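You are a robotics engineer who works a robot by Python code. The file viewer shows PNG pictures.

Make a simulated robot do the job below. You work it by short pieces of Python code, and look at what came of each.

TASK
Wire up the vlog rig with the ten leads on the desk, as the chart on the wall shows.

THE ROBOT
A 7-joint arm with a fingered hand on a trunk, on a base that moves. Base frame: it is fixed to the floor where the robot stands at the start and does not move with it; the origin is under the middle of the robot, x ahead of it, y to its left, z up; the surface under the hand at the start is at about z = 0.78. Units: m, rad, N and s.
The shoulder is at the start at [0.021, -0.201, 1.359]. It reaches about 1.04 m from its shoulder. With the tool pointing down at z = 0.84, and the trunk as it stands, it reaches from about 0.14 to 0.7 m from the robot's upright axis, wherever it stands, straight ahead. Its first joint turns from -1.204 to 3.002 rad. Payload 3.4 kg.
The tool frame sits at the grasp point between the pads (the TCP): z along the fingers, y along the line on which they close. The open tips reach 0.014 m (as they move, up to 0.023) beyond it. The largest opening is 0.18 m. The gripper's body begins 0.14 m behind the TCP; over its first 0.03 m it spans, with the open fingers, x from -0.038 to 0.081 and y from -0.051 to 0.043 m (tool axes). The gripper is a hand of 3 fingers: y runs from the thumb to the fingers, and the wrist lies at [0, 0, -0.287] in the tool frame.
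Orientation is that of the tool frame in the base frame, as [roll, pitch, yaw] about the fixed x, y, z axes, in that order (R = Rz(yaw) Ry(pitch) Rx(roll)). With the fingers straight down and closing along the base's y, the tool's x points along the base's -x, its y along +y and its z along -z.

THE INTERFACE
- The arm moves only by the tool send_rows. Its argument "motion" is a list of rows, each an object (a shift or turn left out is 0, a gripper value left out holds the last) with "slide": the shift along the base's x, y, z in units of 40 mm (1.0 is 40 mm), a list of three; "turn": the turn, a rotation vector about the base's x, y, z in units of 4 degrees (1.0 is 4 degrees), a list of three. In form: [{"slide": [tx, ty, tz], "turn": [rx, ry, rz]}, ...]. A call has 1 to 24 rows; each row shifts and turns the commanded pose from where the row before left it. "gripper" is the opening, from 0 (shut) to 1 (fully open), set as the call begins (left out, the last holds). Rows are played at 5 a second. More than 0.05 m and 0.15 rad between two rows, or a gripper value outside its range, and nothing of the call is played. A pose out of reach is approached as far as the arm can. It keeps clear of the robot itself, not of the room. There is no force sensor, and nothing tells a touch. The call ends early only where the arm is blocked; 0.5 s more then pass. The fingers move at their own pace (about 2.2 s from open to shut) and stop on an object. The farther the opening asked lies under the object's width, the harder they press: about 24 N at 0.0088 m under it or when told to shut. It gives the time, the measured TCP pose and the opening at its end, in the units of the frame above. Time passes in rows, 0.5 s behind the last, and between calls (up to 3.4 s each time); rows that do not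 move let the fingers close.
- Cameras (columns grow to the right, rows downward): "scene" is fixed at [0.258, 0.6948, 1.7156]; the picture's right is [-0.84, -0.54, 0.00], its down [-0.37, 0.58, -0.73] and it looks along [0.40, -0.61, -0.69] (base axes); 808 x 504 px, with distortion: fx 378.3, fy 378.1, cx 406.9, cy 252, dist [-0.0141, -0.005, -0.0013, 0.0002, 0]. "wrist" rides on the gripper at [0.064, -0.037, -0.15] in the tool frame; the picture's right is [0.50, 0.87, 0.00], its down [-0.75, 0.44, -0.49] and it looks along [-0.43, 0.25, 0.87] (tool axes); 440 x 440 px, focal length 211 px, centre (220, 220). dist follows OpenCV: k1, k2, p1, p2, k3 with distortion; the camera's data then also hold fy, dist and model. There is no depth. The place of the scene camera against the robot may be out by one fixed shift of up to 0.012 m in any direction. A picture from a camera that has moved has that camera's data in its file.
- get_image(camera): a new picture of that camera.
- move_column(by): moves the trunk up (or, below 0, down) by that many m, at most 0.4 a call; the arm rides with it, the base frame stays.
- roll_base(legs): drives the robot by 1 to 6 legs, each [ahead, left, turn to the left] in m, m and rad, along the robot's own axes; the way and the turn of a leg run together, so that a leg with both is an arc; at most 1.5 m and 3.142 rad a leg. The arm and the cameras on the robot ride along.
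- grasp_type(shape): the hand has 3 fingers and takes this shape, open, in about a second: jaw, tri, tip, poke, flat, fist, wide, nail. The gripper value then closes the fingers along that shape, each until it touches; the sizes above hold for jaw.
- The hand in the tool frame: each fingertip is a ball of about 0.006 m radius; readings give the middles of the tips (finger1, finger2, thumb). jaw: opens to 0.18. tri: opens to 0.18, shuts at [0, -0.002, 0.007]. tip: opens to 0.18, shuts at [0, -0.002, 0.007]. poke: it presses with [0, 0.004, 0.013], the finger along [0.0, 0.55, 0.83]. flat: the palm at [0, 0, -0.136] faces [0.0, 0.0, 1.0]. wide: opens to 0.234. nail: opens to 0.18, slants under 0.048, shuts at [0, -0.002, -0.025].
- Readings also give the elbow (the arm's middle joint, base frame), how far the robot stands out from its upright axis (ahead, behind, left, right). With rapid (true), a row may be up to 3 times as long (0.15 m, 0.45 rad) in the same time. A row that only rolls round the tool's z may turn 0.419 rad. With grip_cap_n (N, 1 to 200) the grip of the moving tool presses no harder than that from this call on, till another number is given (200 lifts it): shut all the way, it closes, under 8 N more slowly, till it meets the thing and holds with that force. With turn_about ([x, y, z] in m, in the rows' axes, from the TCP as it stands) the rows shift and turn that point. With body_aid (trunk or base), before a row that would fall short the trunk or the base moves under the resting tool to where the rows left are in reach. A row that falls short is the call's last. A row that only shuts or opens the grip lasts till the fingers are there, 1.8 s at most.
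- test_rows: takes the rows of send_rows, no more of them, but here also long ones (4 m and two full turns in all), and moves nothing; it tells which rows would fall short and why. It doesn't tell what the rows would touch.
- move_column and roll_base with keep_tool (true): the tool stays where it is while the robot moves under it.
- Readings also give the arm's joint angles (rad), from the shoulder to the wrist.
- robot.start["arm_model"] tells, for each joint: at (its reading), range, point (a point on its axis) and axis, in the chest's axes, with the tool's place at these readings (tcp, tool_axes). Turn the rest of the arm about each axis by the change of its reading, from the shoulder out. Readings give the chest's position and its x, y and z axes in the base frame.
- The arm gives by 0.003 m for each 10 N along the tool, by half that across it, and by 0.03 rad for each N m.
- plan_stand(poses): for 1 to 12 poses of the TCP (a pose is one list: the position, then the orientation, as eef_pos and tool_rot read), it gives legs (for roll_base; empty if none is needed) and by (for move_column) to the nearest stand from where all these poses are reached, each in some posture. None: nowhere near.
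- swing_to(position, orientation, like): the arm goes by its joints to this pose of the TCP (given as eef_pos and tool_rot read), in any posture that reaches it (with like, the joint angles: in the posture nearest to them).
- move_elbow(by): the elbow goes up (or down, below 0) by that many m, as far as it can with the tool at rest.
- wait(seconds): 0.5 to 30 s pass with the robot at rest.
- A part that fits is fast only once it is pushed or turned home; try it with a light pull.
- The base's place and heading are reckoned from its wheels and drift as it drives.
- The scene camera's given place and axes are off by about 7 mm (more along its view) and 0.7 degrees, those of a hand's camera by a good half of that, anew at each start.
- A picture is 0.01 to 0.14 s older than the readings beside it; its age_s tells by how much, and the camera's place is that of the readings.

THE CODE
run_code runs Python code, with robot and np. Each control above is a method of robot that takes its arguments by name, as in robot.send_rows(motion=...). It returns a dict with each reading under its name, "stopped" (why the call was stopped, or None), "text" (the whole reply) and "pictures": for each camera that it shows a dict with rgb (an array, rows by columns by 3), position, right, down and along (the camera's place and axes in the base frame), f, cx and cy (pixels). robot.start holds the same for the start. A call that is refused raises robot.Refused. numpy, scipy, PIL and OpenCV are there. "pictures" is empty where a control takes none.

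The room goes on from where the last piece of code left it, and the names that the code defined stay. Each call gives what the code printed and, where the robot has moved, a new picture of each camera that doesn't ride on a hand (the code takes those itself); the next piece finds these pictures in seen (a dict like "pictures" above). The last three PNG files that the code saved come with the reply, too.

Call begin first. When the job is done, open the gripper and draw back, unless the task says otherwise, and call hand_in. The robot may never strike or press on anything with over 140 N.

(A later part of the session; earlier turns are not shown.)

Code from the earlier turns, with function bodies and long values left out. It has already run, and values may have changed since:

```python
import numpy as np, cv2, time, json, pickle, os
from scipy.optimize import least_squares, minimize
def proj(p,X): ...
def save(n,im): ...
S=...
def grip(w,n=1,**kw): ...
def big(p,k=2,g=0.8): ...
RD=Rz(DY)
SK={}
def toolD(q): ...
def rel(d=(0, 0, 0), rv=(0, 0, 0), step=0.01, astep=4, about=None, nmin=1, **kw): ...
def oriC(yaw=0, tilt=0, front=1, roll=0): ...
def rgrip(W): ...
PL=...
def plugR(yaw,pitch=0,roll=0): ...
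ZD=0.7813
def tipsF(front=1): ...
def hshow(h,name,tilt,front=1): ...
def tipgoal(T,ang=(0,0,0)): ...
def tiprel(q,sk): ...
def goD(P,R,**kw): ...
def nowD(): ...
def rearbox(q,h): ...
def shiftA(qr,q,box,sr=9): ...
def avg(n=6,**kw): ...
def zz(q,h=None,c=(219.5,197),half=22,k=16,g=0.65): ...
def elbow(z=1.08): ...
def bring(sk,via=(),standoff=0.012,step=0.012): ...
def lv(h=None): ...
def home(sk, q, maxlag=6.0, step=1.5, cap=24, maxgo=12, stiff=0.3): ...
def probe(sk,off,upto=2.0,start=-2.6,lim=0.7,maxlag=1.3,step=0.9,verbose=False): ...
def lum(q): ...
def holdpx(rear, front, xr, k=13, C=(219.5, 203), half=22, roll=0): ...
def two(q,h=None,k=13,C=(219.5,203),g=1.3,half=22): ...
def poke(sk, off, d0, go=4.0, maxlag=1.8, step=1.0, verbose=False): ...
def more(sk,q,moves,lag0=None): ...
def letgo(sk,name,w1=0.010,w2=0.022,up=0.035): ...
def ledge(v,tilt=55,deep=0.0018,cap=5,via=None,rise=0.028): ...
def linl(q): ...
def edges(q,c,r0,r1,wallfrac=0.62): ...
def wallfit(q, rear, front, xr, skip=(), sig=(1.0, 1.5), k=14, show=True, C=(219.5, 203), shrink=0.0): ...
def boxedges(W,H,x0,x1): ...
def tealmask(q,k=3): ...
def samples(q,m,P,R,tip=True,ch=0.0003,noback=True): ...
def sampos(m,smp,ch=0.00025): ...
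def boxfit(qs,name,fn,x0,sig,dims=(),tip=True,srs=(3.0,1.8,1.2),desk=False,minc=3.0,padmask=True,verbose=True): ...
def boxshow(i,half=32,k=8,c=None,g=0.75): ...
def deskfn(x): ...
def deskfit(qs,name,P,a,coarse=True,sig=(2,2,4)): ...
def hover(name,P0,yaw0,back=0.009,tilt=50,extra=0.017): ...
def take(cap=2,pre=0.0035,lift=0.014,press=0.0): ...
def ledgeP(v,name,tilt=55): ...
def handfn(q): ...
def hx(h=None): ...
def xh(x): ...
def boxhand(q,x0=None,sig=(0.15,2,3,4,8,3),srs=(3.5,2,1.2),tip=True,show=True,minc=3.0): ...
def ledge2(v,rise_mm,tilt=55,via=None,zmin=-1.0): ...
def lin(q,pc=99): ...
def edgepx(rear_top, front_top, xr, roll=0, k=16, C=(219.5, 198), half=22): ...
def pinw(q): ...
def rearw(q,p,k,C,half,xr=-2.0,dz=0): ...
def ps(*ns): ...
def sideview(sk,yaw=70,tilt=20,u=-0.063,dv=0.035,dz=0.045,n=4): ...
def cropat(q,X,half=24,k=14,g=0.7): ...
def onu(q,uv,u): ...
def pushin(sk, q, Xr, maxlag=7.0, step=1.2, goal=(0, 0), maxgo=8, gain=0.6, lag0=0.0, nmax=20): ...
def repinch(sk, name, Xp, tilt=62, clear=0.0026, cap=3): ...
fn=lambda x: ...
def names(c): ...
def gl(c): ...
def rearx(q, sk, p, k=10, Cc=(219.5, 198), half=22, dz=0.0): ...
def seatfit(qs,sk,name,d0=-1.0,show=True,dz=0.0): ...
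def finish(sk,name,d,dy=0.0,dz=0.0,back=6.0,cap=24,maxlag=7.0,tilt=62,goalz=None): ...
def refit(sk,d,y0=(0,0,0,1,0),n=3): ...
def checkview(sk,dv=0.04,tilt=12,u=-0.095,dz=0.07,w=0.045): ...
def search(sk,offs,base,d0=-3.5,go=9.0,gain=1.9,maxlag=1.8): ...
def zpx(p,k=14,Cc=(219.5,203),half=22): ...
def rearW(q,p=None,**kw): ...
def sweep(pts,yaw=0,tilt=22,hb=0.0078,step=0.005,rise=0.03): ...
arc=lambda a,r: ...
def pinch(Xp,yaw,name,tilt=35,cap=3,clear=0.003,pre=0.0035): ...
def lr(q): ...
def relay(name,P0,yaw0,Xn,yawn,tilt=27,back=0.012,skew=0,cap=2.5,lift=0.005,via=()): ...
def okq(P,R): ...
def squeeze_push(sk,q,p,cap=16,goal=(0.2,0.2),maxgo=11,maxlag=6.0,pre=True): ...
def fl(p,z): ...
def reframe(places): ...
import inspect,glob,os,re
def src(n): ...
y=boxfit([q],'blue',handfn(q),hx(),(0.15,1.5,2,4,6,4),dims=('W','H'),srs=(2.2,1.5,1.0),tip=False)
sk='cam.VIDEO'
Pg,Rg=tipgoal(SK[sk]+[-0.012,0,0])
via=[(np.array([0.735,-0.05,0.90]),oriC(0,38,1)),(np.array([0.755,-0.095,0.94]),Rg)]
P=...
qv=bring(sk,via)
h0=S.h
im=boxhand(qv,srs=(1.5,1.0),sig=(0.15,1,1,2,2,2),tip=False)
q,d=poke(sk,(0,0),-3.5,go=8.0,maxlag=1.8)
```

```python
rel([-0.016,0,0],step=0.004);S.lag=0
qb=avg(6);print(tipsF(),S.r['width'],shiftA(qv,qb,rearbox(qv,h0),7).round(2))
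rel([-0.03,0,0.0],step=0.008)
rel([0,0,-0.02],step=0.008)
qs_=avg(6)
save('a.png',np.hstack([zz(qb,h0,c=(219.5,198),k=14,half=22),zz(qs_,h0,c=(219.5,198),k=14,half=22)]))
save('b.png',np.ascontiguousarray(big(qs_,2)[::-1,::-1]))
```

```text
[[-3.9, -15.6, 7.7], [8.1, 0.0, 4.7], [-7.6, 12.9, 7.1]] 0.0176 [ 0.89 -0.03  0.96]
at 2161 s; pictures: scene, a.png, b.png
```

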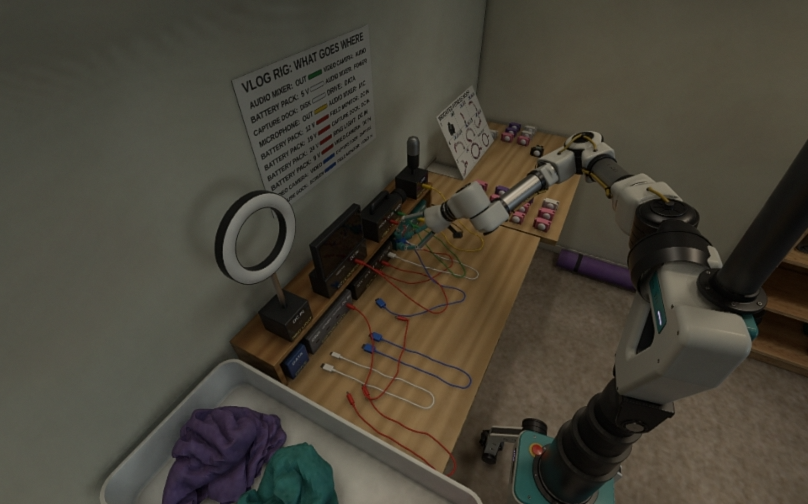

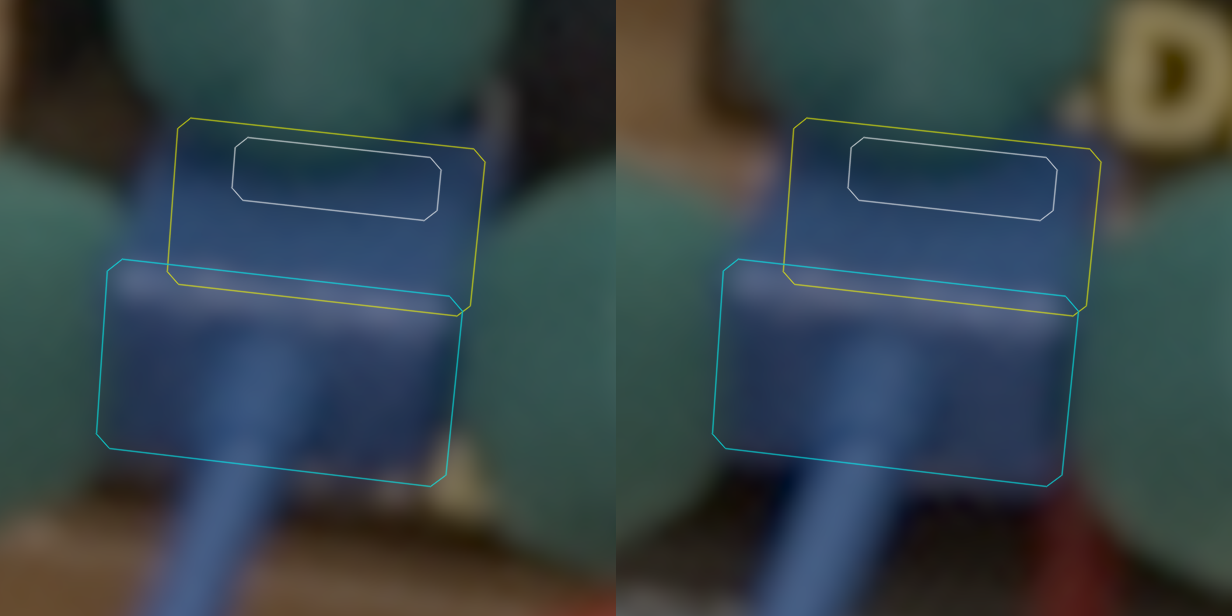

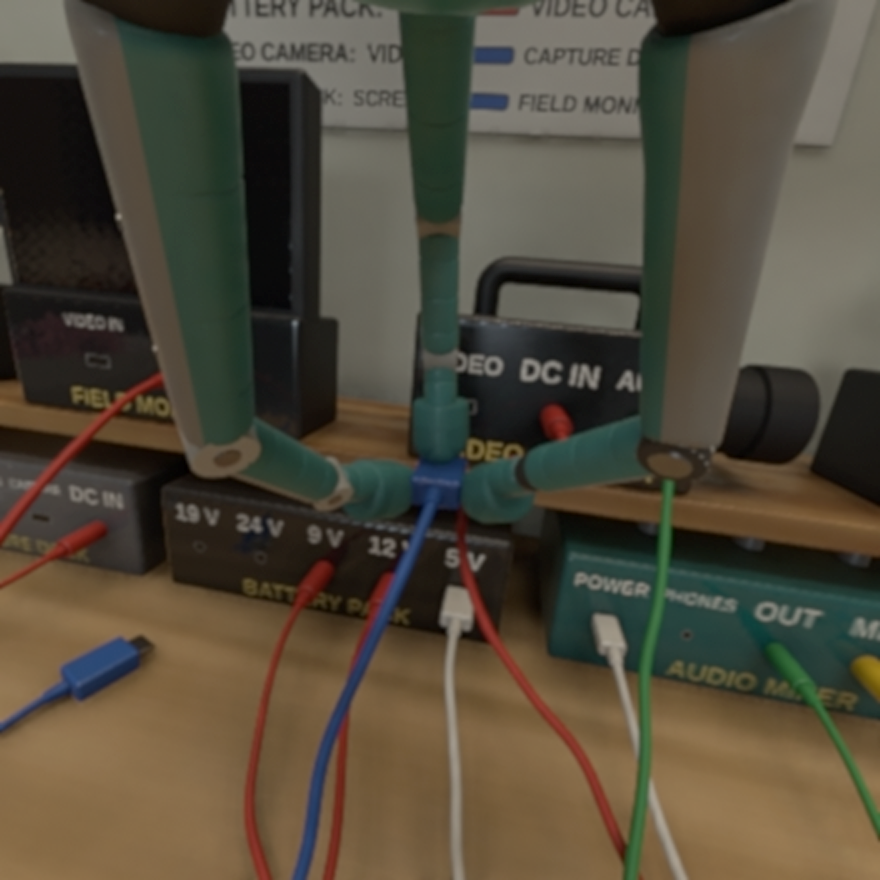

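```python
P0=np.array([0.780,0.042,ZD+0.0057])
P,a=deskfit([qs_,qb],'blue',P0,np.array([-19,0,0.]));print(P,a)
fn=lambda x:(np.array([x[0]/1000,x[1]/1000,0.]),np.array([x[2],0,0]))
y=boxfit([qs_,qb,qv],'blue',fn,(P[0]*1000,P[1]*1000,a[0]),(3,3,4),dims=('W','H','L','tw','th','tl'),desk=True,srs=(2.5,1.6,1.2))
save('a.png',np.hstack([boxshow(0,32,9),boxshow(1,32,9)]))
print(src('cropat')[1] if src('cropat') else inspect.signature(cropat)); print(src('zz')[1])
```

```text
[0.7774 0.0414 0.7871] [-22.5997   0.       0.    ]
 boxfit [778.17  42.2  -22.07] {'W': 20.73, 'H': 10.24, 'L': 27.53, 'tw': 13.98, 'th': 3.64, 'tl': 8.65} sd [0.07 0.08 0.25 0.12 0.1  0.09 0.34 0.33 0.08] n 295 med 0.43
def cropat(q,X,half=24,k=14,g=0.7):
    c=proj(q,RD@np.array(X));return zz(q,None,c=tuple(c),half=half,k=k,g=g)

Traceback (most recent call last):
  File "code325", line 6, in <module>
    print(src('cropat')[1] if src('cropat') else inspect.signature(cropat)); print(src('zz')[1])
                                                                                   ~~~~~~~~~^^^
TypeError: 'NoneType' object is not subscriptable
at 2161 s; pictures: a.png
```

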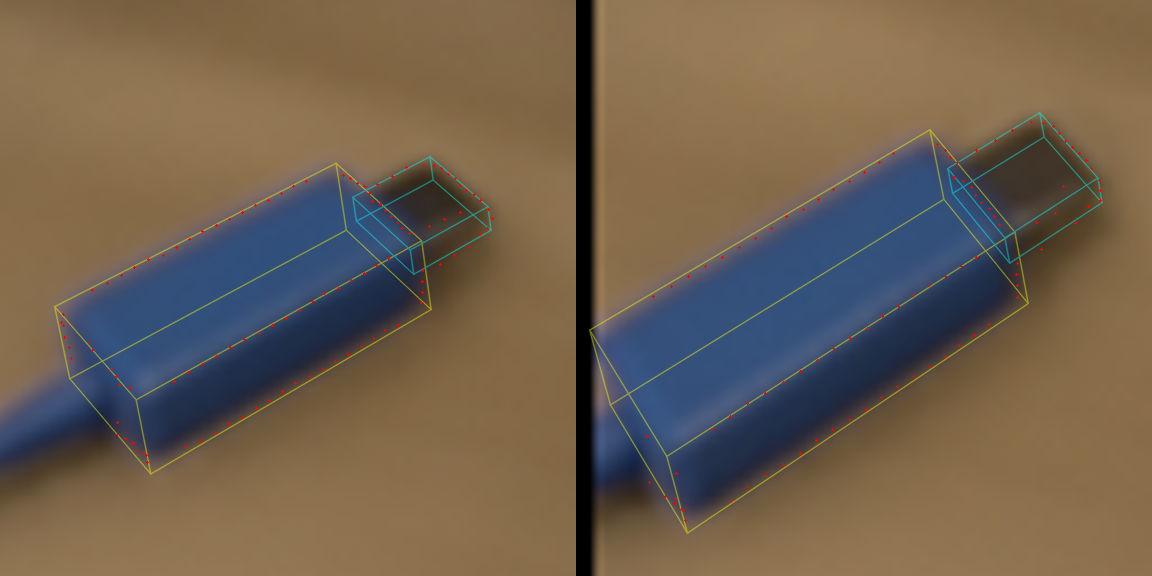

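```python
PL['blue'].update(H=0.011,L=0.0272,tl=0.0083)
P,R=nowD();print(P)
goD(np.array([0.785,-0.092,0.915]),R,step=0.012);qk=avg(6)
def sockov(q,sk,W=0.0145,H=0.005,half=20,k=14):
    im=cropat(q,SK[sk],half,k).copy();c=proj(q,RD@SK[sk])
    for w,h,col in ((W,H,(255,255,0)),):
        X=SK[sk]+np.array([[0,-w/2,-h/2],[0,w/2,-h/2],[0,w/2,h/2],[0,-w/2,h/2]])
        uv=(half-(proj(q,X@RD.T)-c))*k-1
        cv2.polylines(im,[(uv*16).round().astype(np.int32)],True,col,1,cv2.LINE_AA,4)
    return im
goD(np.array([0.785,-0.06,0.975]),R,step=0.012);qw=avg(6)
S.h=h0
im=boxhand(qw,srs=(2.2,1.5,1.0),sig=(0.15,1.5,2,4,6,4),tip=False,show=False)
save('a.png',np.hstack([zz(qw,None,c=(219.5,198),k=14,half=22),boxshow(0,22,14,c=(219.5,198))]))
save('b.png',np.hstack([sockov(qk,sk),cv2.resize(np.ascontiguousarray(big(qw,2)[::-1,::-1]),(560,560))]))
```

```text
[ 0.7755 -0.119   0.9203]
   tip [29.69 -2.66 -5.04] rear [ -4.84   2.2  -11.68] ang [-8.01 10.78 16.91] n 53
at 2164 s; pictures: scene, a.png, b.png
```

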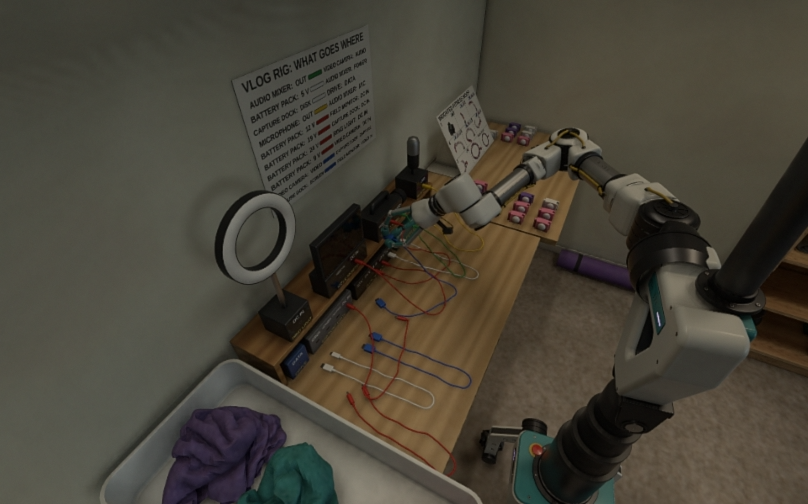

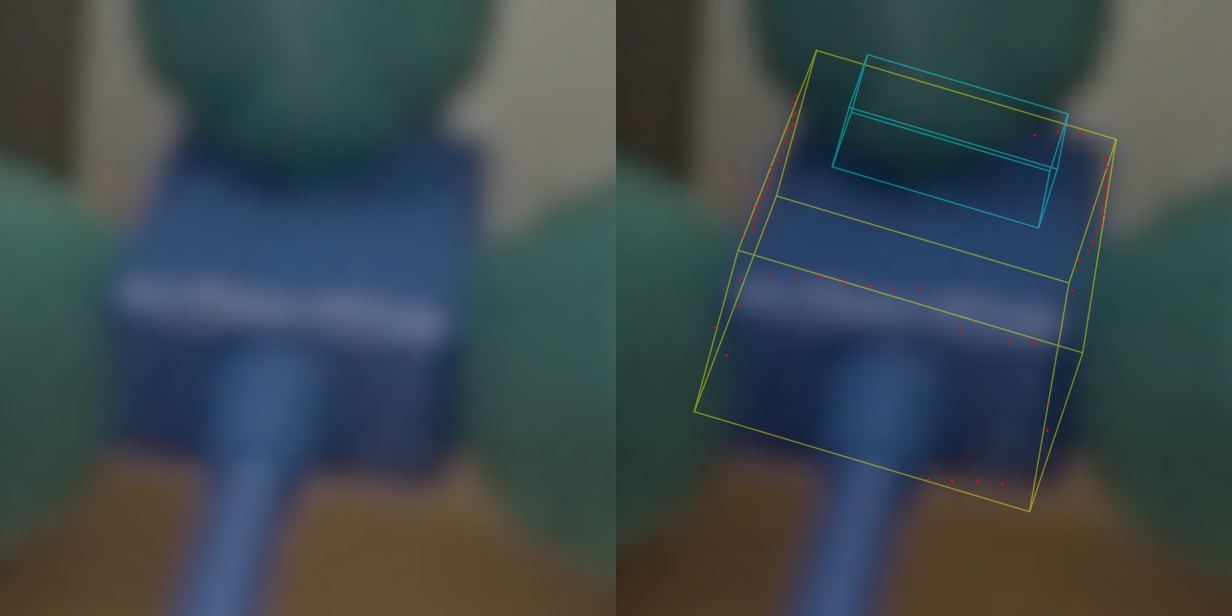

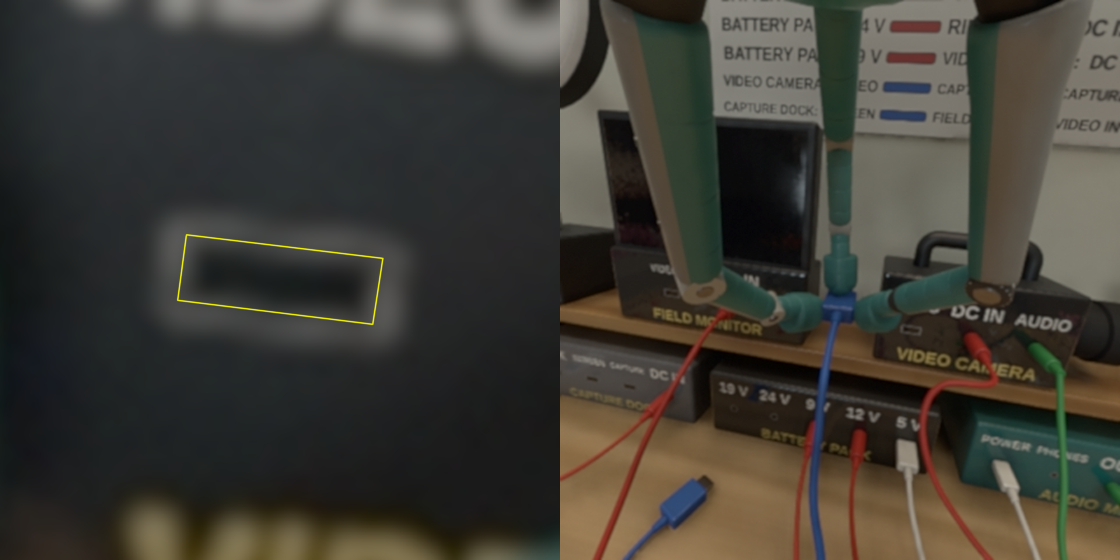

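```python
code='''
CB=(219.5,198)
def bpx(p,c=CB,half=22,k=14):
    return np.array(c)-half+(2*half*k-1-np.array(p,float))/k
def edgefit(q,E,x0=None,sig=(0.1,3,3,8,8,8),c=CB,half=22,k=14):
    # E: {edge:[px,...]}; rt rb rl rr = rear top/bottom/left/right, lt gt = left/right top, ft = front top
    m=PL[S.name];fn=handfn(q);x0=hx() if x0 is None else np.array(x0,float)
    def fun(y):
        P,a=fn(y[:6]);R=plugR(*a);w=m['W']/2+y[6]/1000;h=m['H']/2+y[6]/1000;L=m['L']
        ed=dict(rt=([-L,w,h],[-L,-w,h]),rb=([-L,w,-h],[-L,-w,-h]),rl=([-L,w,h],[-L,w,-h]),rr=([-L,-w,h],[-L,-w,-h]),lt=([-L,w,h],[0,w,h]),gt=([-L,-w,h],[0,-w,h]),ft=([0,w,h],[0,-w,h]))
        r=[]
        for e,pts in E.items():
            A,B=proj(q,(np.array(ed[e])@R.T+P)@RD.T);t=(B-A)/np.linalg.norm(B-A);n=np.array([-t[1],t[0]])
            r+=[(bpx(p,c,half,k)-A)@n/0.3 for p in pts]
        return np.r_[r,(y[:6]-x0)/np.array(sig),y[6]/0.4]
    r=least_squares(fun,np.r_[x0,0]);S.h=xh(r.x[:6]);sd=np.sqrt(np.diag(np.linalg.inv(r.jac.T@r.jac)))
    print('  ',hshow(S.h,S.name,S.tilt),'infl %.2f'%r.x[6],'sd',sd.round(1),'res',(r.fun[:-7]*0.3).round(1))
    return zz(q,S.h,c=c,k=k,half=half)
def sockov(q,sk,W=0.0145,H=0.005,half=20,k=14):
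    im=cropat(q,SK[sk],half,k).copy();c=proj(q,RD@SK[sk])
    X=SK[sk]+np.array([[0,-W/2,-H/2],[0,W/2,-H/2],[0,W/2,H/2],[0,-W/2,H/2]])
    uv=(half-(proj(q,X@RD.T)-c))*k-1
    cv2.polylines(im,[(uv*16).round().astype(np.int32)],True,(255,255,0),1,cv2.LINE_AA,4)
    return im
'''
open('lib16.py','w').write(code);exec(code)
S.h=h0
im=edgefit(qw,dict(rt=[(125,290),(435,322)],rb=[(125,450),(415,486)],gt=[(491,160),(473,235)],lt=[(177,145),(135,210)],ft=[(455,133),(480,140)],rl=[(108,380)],rr=[(452,400)]))
save('a.png',np.hstack([zz(qw,None,c=CB,k=14,half=22,g=0.6),im]))
```

```text
tip [29.77 -3.29 -7.62] rear [ -5.1    1.79 -11.94] ang [-8.29  6.98  4.94] infl -0.23 sd [0.1 0.3 0.3 0.8 0.6 0.9 0.1] res [ 0.3  0.1 -0.2 -0.1  0.1 -0.1  0.2 -0.6 -0.1  0.2 -0.2 -0.2]
at 2164 s; pictures: a.png
```

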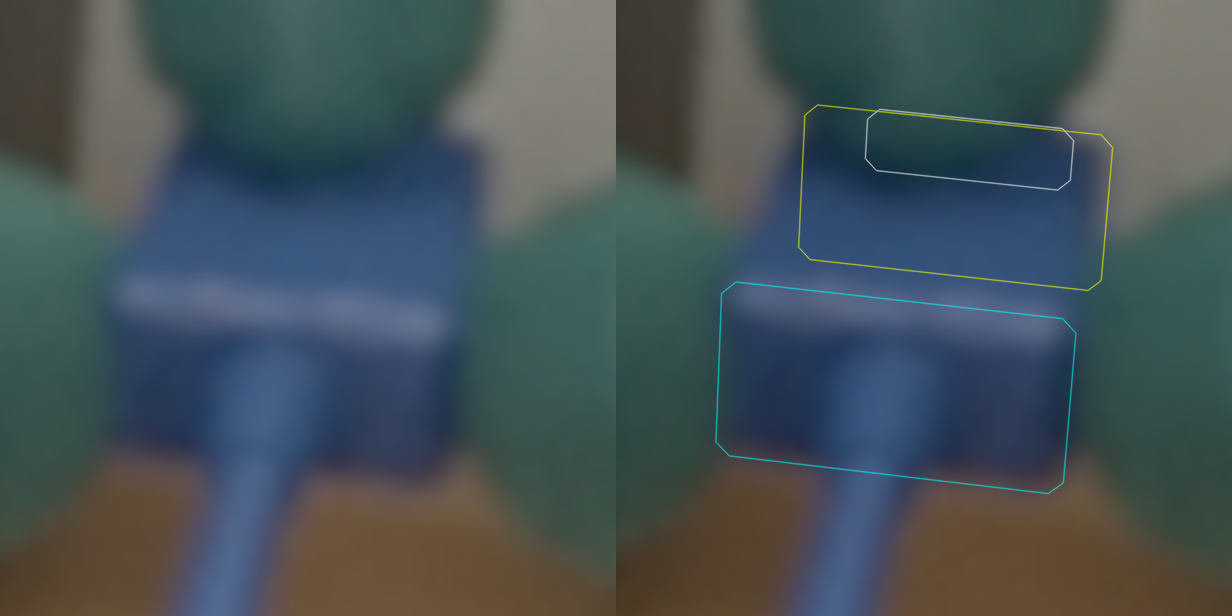

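```python
Pg,Rg=tipgoal(SK[sk]+[-0.012,0,0])
qv=bring(sk,[(np.array([0.785,-0.105,0.95]),Rg)])
print(shiftA(qw,qv,rearbox(qw,S.h),7).round(2))
S.lag=0
q,d=poke(sk,(0,0),-3.5,go=8.0,maxlag=1.7)
save('a.png',np.hstack([zz(qv,S.h,c=CB,k=14,half=22),zz(q,S.h,c=CB,k=14,half=22)]))
```

```text
at [array([-13.83,   1.49,  -1.6 ]), array([-0.07,  0.19, -0.07])] [[-4.7, -15.5, 7.6], [8.1, 0.0, 4.7], [-8.3, 14.4, 7.3]] 0.0176
[ 0.21 -0.21  0.98]
 poke (0, 0) -> [ 5.07  0.58 -0.32] lag 0.82 -3.5/0.4(0.1,-0.0) -2.8/0.7(0.0,-0.0) -1.3/0.1(0.1,0.1) 0.2/-0.3(0.0,-0.1) 1.1/-0.2(0.0,-0.2) 1.8/0.1(-0.2,-0.5) 2.3/0.6(-0.3,-1.0) 3.6/0.3(0.6,-1.5) 3.9/1.0(1.6,-0.7) 5.1/0.8(0.9,-2.2)
at 2173 s; pictures: scene, a.png
```

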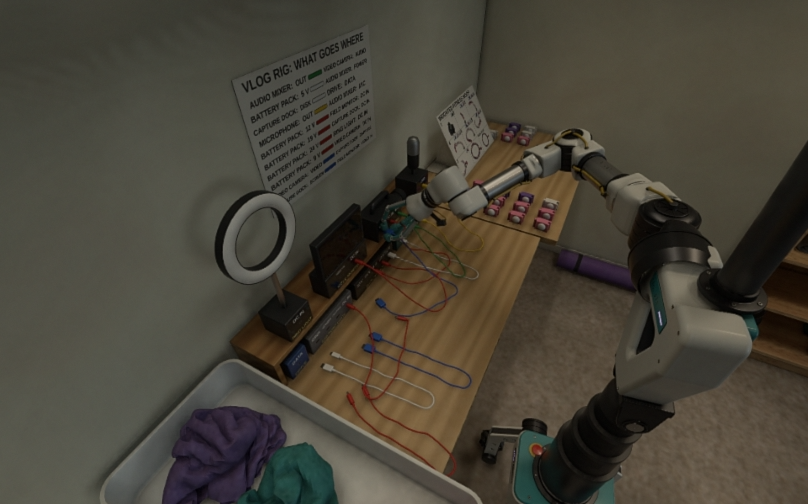

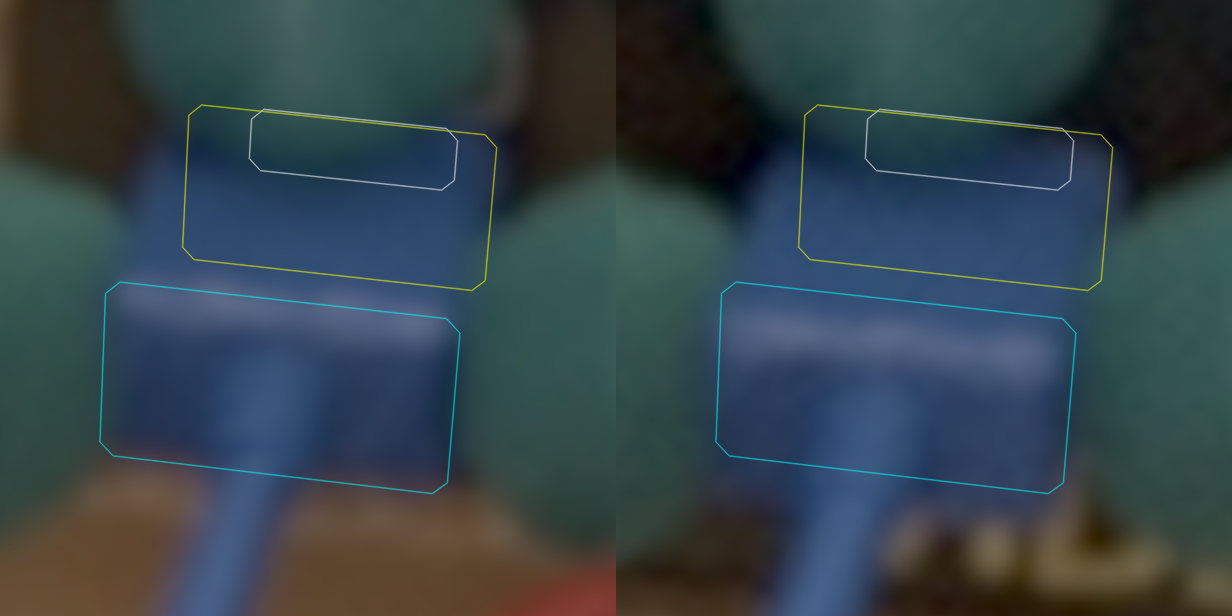

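```python
uv=bpx((269,420));wg=2*rgrip(0.02)-0.012;box=(int(uv[0])-12,int(uv[1])-5,int(uv[0])+13,int(uv[1])+8)
print(tipsF(),S.r['width'],wg,((onu(q,uv,rearW(q)[0]-0.001)-SK[sk])*1000).round(2))
grip(max(wg-0.009,0),n=3,grip_cap_n=24);q2=avg(4);s=shiftA(q,q2,box,5);print(tipsF(),S.r['width'],s.round(2))
Xr=onu(q2,uv+s[:2],rearW(q2)[0]-0.001);print(((Xr-SK[sk])*1000).round(2))
save('a.png',np.hstack([zz(q,S.h,c=CB,k=14,half=22),zz(q2,S.h,c=CB,k=14,half=22)]))
```

```text
[[-5.6, -16.4, 8.5], [9.9, 0.1, 6.6], [-7.9, 13.7, 7.5]] 0.0167 0.02495150115473441 [-31.43   0.81  -1.93]
[[-5.8, -17.0, 8.3], [8.5, 0.7, 6.0], [-7.2, 12.9, 6.6]] 0.0161 [0.75 0.47 0.97]
[-30.77   1.5   -0.78]
at 2174 s; pictures: scene, a.png
```

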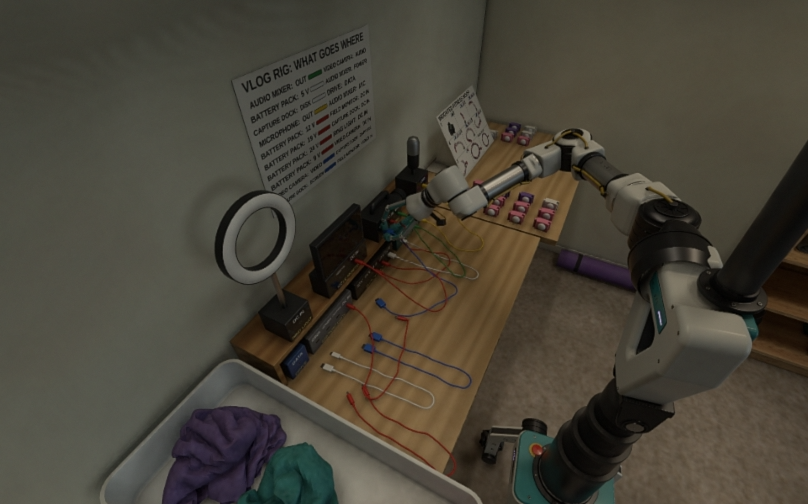

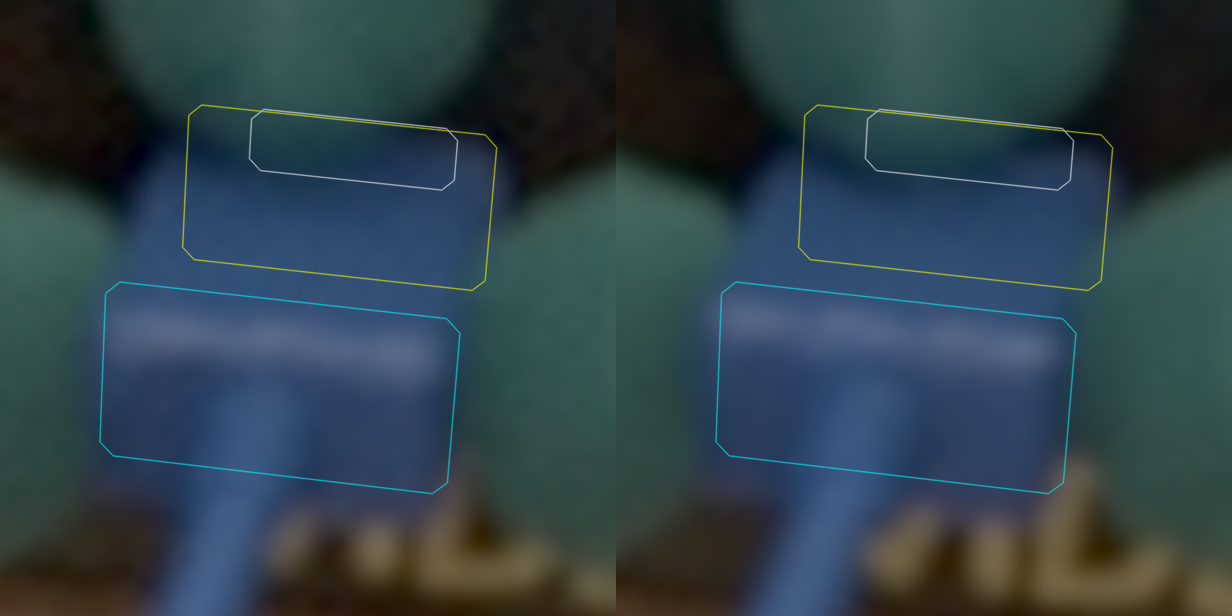

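```python
q=pushin(sk,q2,Xr,maxlag=6.0,goal=(0.2,0.3),lag0=0.6,maxgo=7.5,nmax=9)
print(tipsF())
save('a.png',np.hstack([zz(q2,S.h,c=CB,k=14,half=22),zz(q,S.h,c=CB,k=14,half=22)]))
```

```text
rear [-29.83   1.51  -0.73] lag 0.86 adv 0.94 [ 0.14 -0.13  0.99] 0.0169 23
   rear [-28.57   0.49  -0.84] lag 0.80 adv 1.26 [-0.17 -1.3   0.97] 0.0168 23
   rear [-27.52  -0.01   0.26] lag 0.95 adv 1.05 [ 0.04 -0.61  0.95] 0.018 23
   rear [-26.77  -0.23   0.31] lag 1.40 adv 0.75 [ 0.24 -0.77  0.94] 0.0172 23
   rear [-26.26  -0.04   0.12] lag 2.09 adv 0.51 [ 0.11 -1.3   0.95] 0.0172 23
   rear [-25.12  -0.02  -0.2 ] lag 2.15 adv 1.14 [ 0.19 -2.08  0.94] 0.0161 23
   rear [-24.72  -1.13  -1.06] lag 2.94 adv 0.41 [-0.92 -3.36  0.93] 0.016 22
   rear [-23.52   0.98   2.27] lag 2.95 adv 1.19 [ 1.11 -0.59  0.84] 0.0164 23
   rear [-22.85  -0.18   0.64] lag 3.48 adv 0.67 [-0.17 -2.7   0.86] 0.0164 22
[[-6.3, -16.9, 7.8], [3.0, 0.2, 3.9], [-7.8, 14.1, 7.6]]
at 2182 s; pictures: scene, a.png
```

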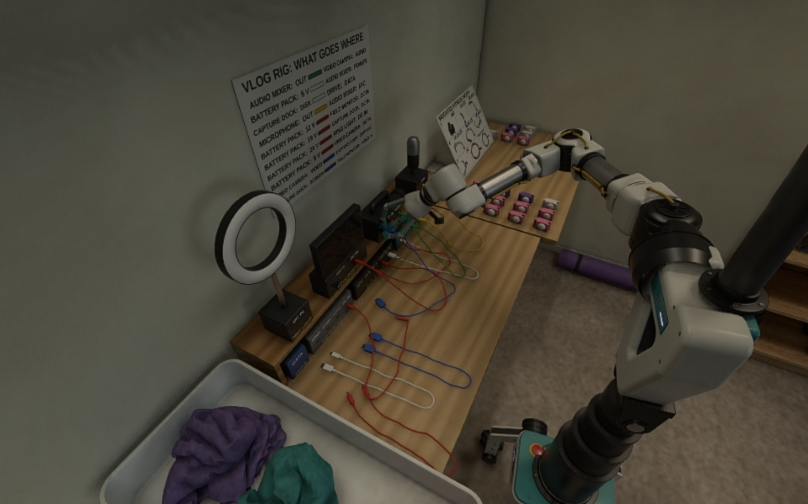

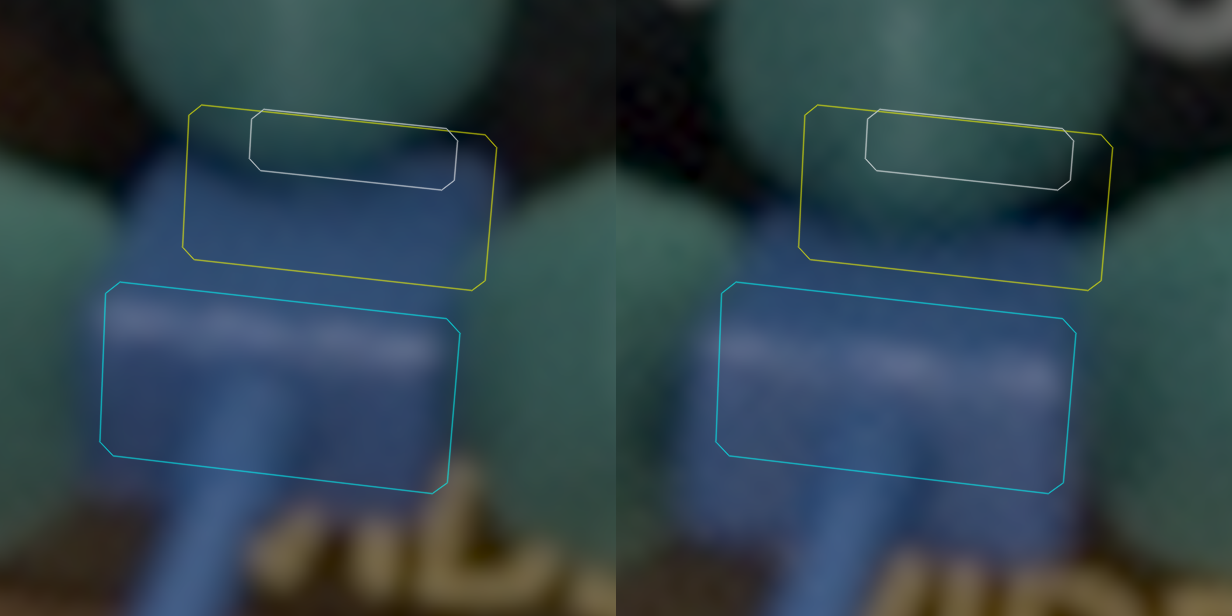

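```python
rel([-0.002,0,0]);S.lag-=2
q=avg(8);print(tipsF(),S.r['width'],(toolD(q)[0]-SK[sk])*1000)
save('a.png',np.hstack([zz(q,None,c=CB,k=14,half=26,g=0.6),zz(q,None,c=CB,k=7,half=52,g=0.6)]))
```

```text
[[-6.3, -16.9, 7.8], [4.7, 0.7, 5.0], [-7.8, 14.1, 7.6]] 0.016 [-16.0015  -0.6776  15.245 ]
at 2183 s; pictures: scene, a.png
```

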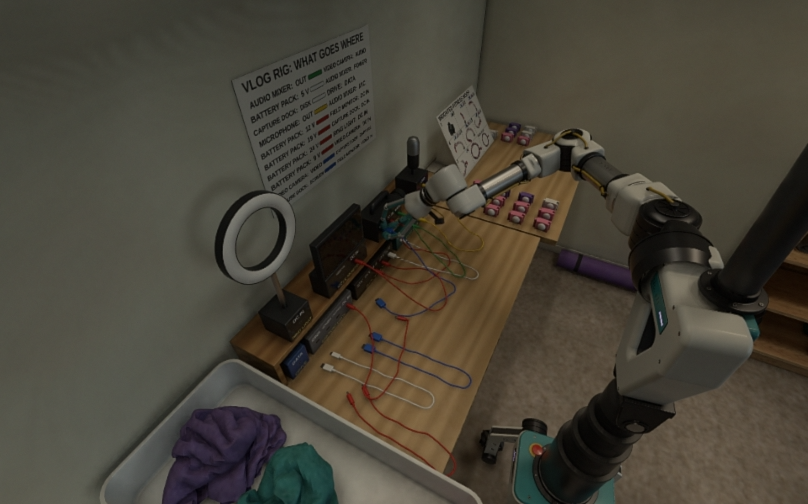

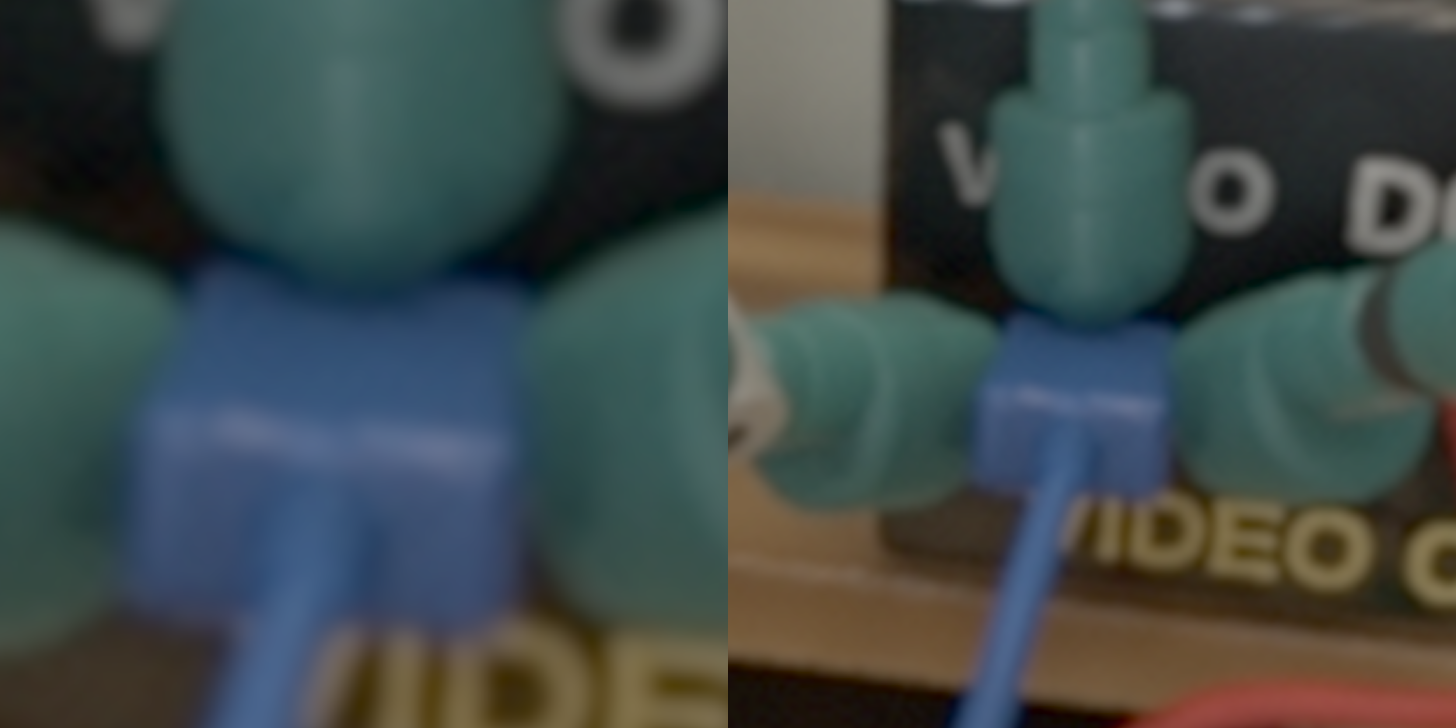

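```python
x0=hx();x0[0]-=9
im=edgefit(q,dict(rt=[(170,418),(490,447)],rb=[(165,615),(480,640)],gt=[(535,300)],lt=[(200,275),(160,370)],ft=[(230,256),(500,282)],rl=[(126,520)],rr=[(520,560)]),x0=x0,sig=(4,3,3,8,8,8),half=26)
T,a=tiprel(q,sk);print(T,a,(rearW(q)-SK[sk])*1000)
fn=lambda x:(SK[sk]+np.array(x[:3])/1000,np.array(x[3:6]))
y=boxfit([q],'blue',fn,(-4,0,0,0,0,0),(4,0.5,0.5,3,3,3),srs=(2.5,1.6,1.2),tip=False)
save('a.png',np.hstack([im,boxshow(0,26,14,c=CB)]))
```

```text
tip [ 16.24  -0.99 -10.87] rear [-19.11   2.19 -11.61] ang [-5.14  1.2   4.25] infl -0.02 sd [2.9 0.2 1.  0.7 0.6 0.8 0.2] res [ 0.   0.1  0.  -0.3 -0.1  0.1  0.2 -0.1  0.1  0.5 -0.3]
[-1.0595 -0.389   2.6169] [ 2.7548 -5.2577 -0.3641] [-36.3693  -2.0881   5.87  ]
 boxfit [-5.86  0.44 -0.85  3.8  -7.52 -0.8 ] {} sd [1.38 0.37 0.63 0.82 0.63 1.62] n 77 med 0.46
at 2183 s; pictures: a.png
```

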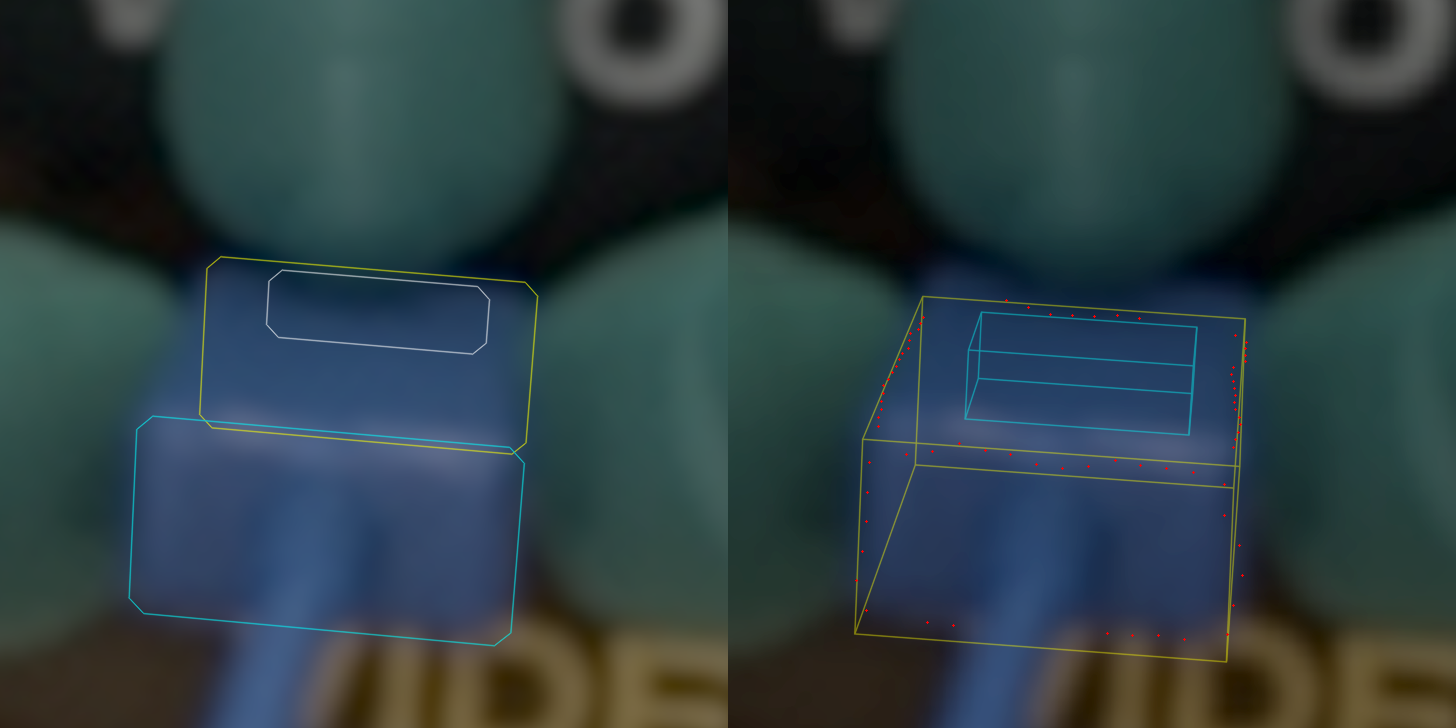

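```python
grip(max(wg-0.009,0),n=2,grip_cap_n=6)
qa=avg(5)
rel([0,0.0008,-0.0025]);qb=avg(5)
print(tipsF(),S.r['width'],(toolD(qa)[0]-SK[sk])*1000,(toolD(qb)[0]-SK[sk])*1000)
def mark(q,sk,d=-4.5,half=26,k=14,g=0.6):
    X=SK[sk]+[-0.015,0,0];c=proj(q,RD@X);im=zz(q,None,c=tuple(c),half=half,k=k,g=g).copy();m=PL[S.name]
    for x,col in ((d/1000,(255,255,0)),(d/1000-m['L'],(0,255,255))):
        Y=SK[sk]+np.array([[x,-m['W']/2,-m['H']/2],[x,m['W']/2,-m['H']/2],[x,m['W']/2,m['H']/2],[x,-m['W']/2,m['H']/2]])
        uv=(half-(proj(q,Y@RD.T)-c))*k-1
        cv2.polylines(im,[(uv*16).round().astype(np.int32)],True,col,1,cv2.LINE_AA,4)
    return im
save('a.png',np.hstack([mark(qa,sk),mark(qb,sk)]))
```

```text
[[-5.7, -16.7, 7.8], [4.7, 0.1, 4.0], [-7.8, 14.1, 7.6]] 0.0174 [-16.0812  -0.9007  15.1149] [-16.1646  -0.3905  14.5852]
at 2185 s; pictures: scene, a.png
```

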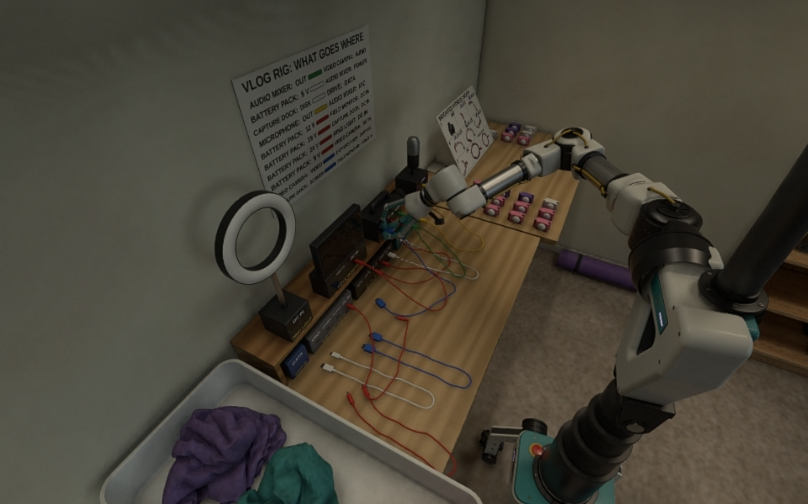

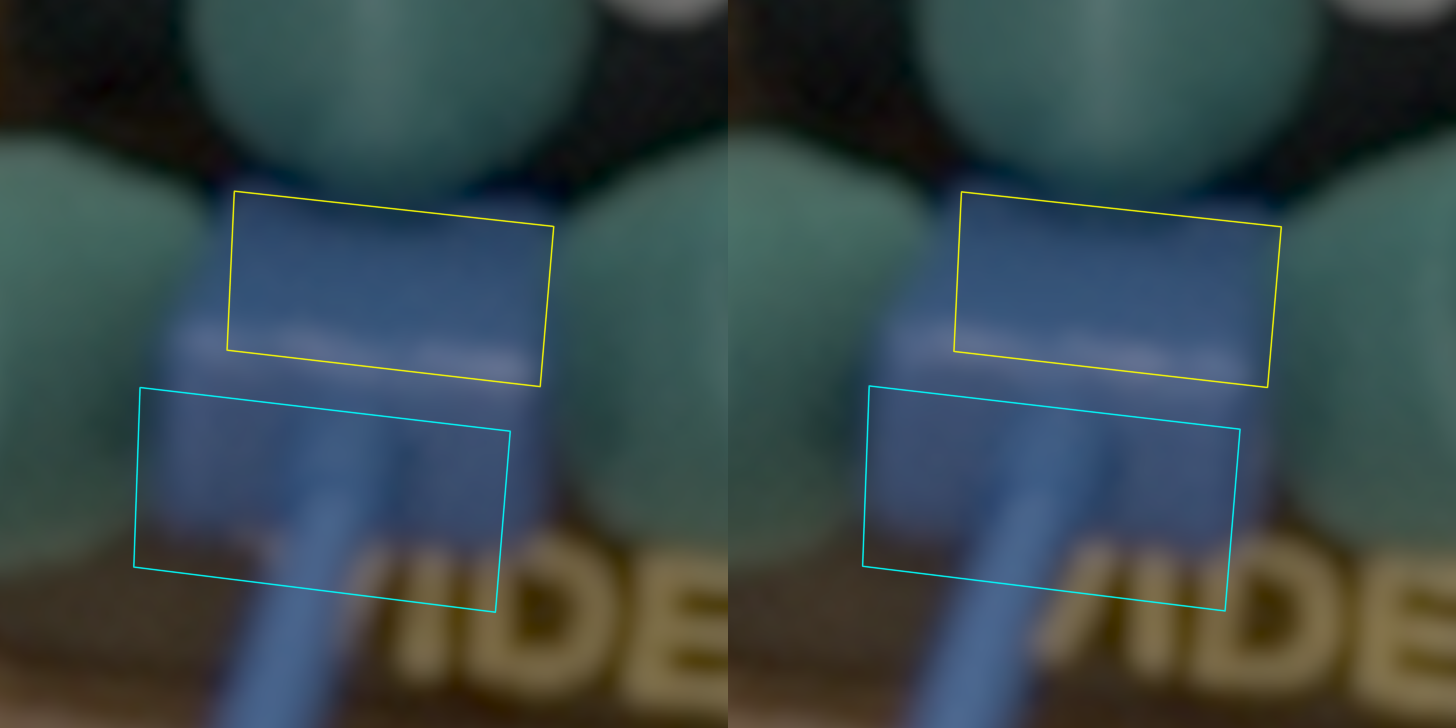

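```python
rel([-0.001,0.0005,-0.0015]);qc=avg(5)
print(tipsF(),S.r['width'],(toolD(qc)[0]-SK[sk])*1000)
P,R=toolD(qc)
print(S.r.keys())
for k_ in ['finger1','finger2','thumb']:
    try: print(k_,(RD.T@np.array(S.r[k_])-SK[sk])*1000)
    except Exception as e: print(e)
save('a.png',np.hstack([mark(qc,sk),mark(qc,sk,0)]))
save('b.png',np.ascontiguousarray(big(qc,2)[::-1,::-1]))
```

```text
[[-5.7, -16.7, 7.8], [4.7, 0.1, 4.0], [-7.8, 14.1, 7.6]] 0.0174 [-16.3262  -0.2787  14.4928]
dict_keys(['stopped', 'text', 't', 'eef_pos', 'tool_rot', 'width', 'shape', 'fingertips', 'joint angles', 'elbow', "joints allow a turn about the tool's z of", 'trunk travel left (down, up)', 'robot x, y, heading', 'stands out', 'chest position', 'chest axes', 'pictures'])
'finger1'
'finger2'
'thumb'
at 2185 s; pictures: scene, a.png, b.png
```

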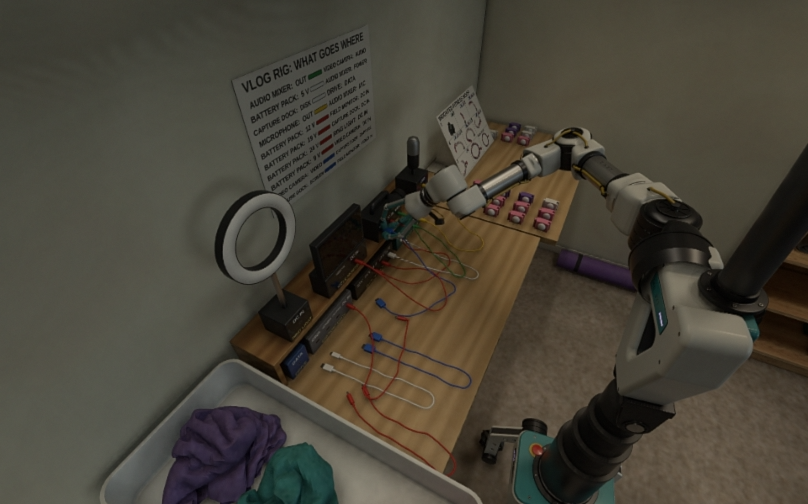

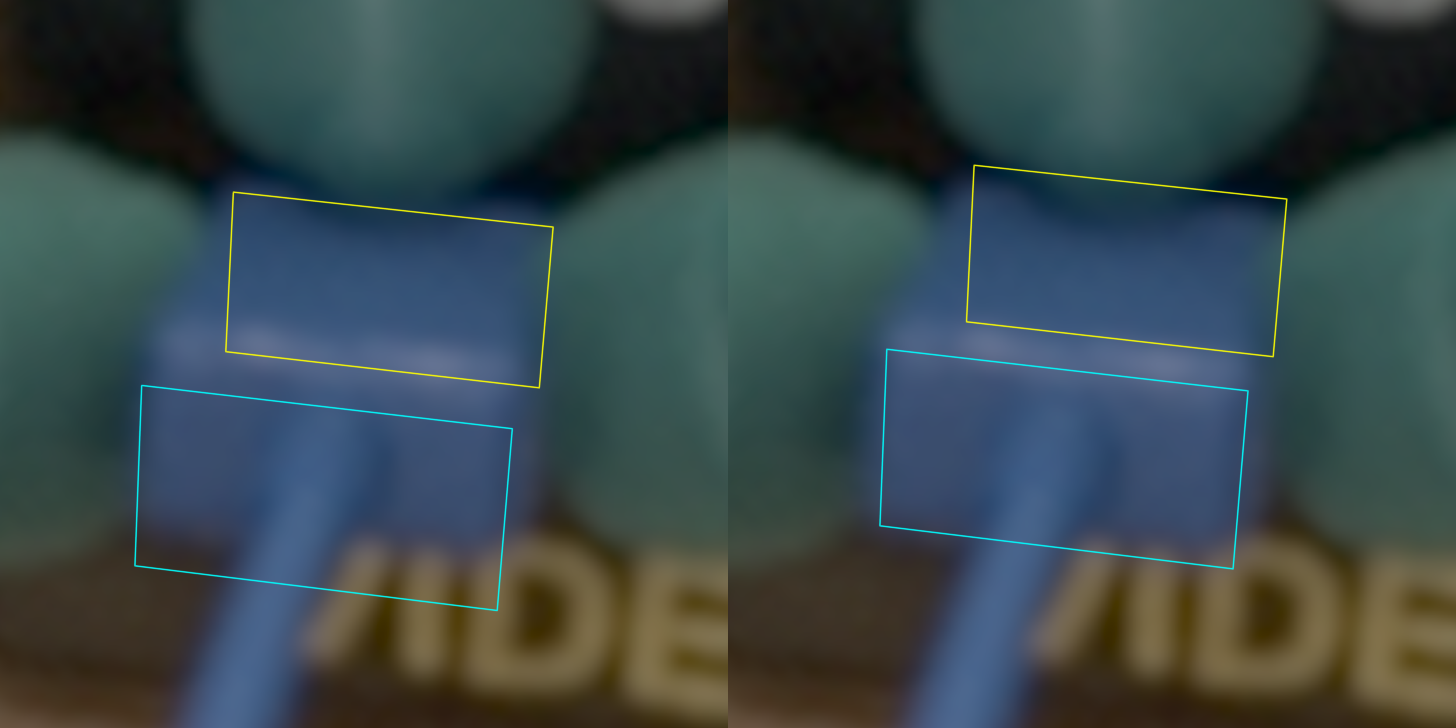

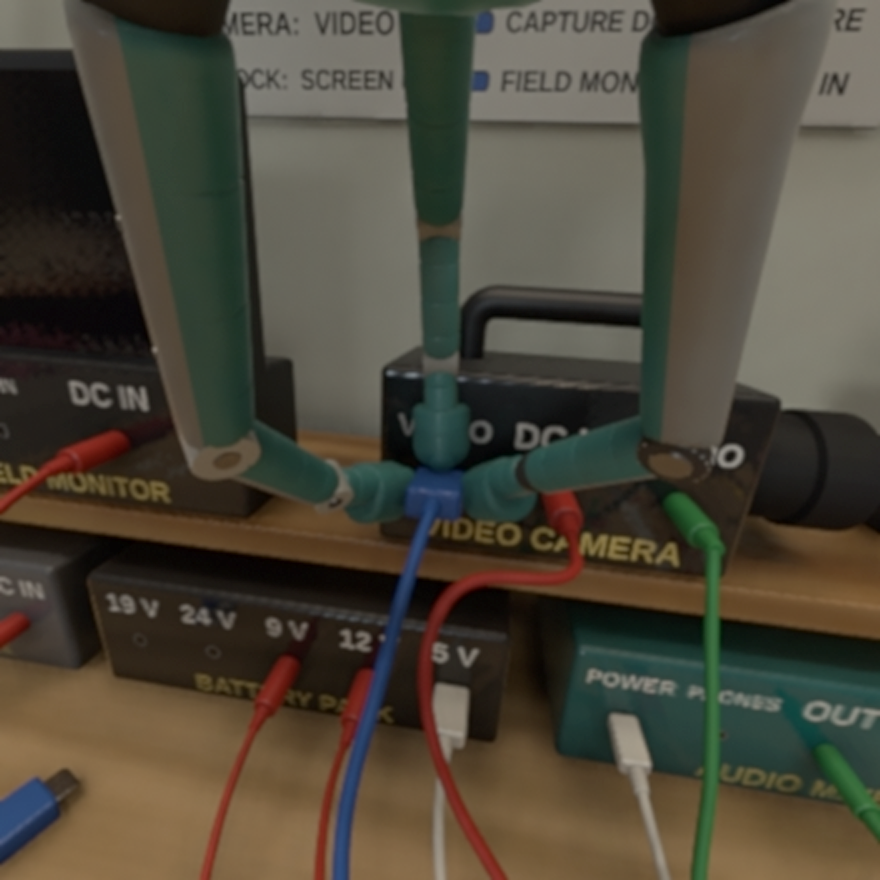

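```python
rel([0,0,0.002]);S.lag=0.5
letgo(sk,'blue',w1=0.008,w2=0.014)
qk=checkview(sk,dv=0.035)
y=seatfit([qk],sk,'blue')
save('a.png',np.hstack([mark(qk,sk,0,half=30,k=12),cv2.resize(np.ascontiguousarray(big(qk,2)[::-1,::-1]),(720,720))]))
```

```text
boxfit [-6.42  0.94 -4.98 -2.52] {} sd [0.32 0.16 0.58 1.37] n 103 med 0.70
at 2195 s; pictures: scene, b.png, a.png
```

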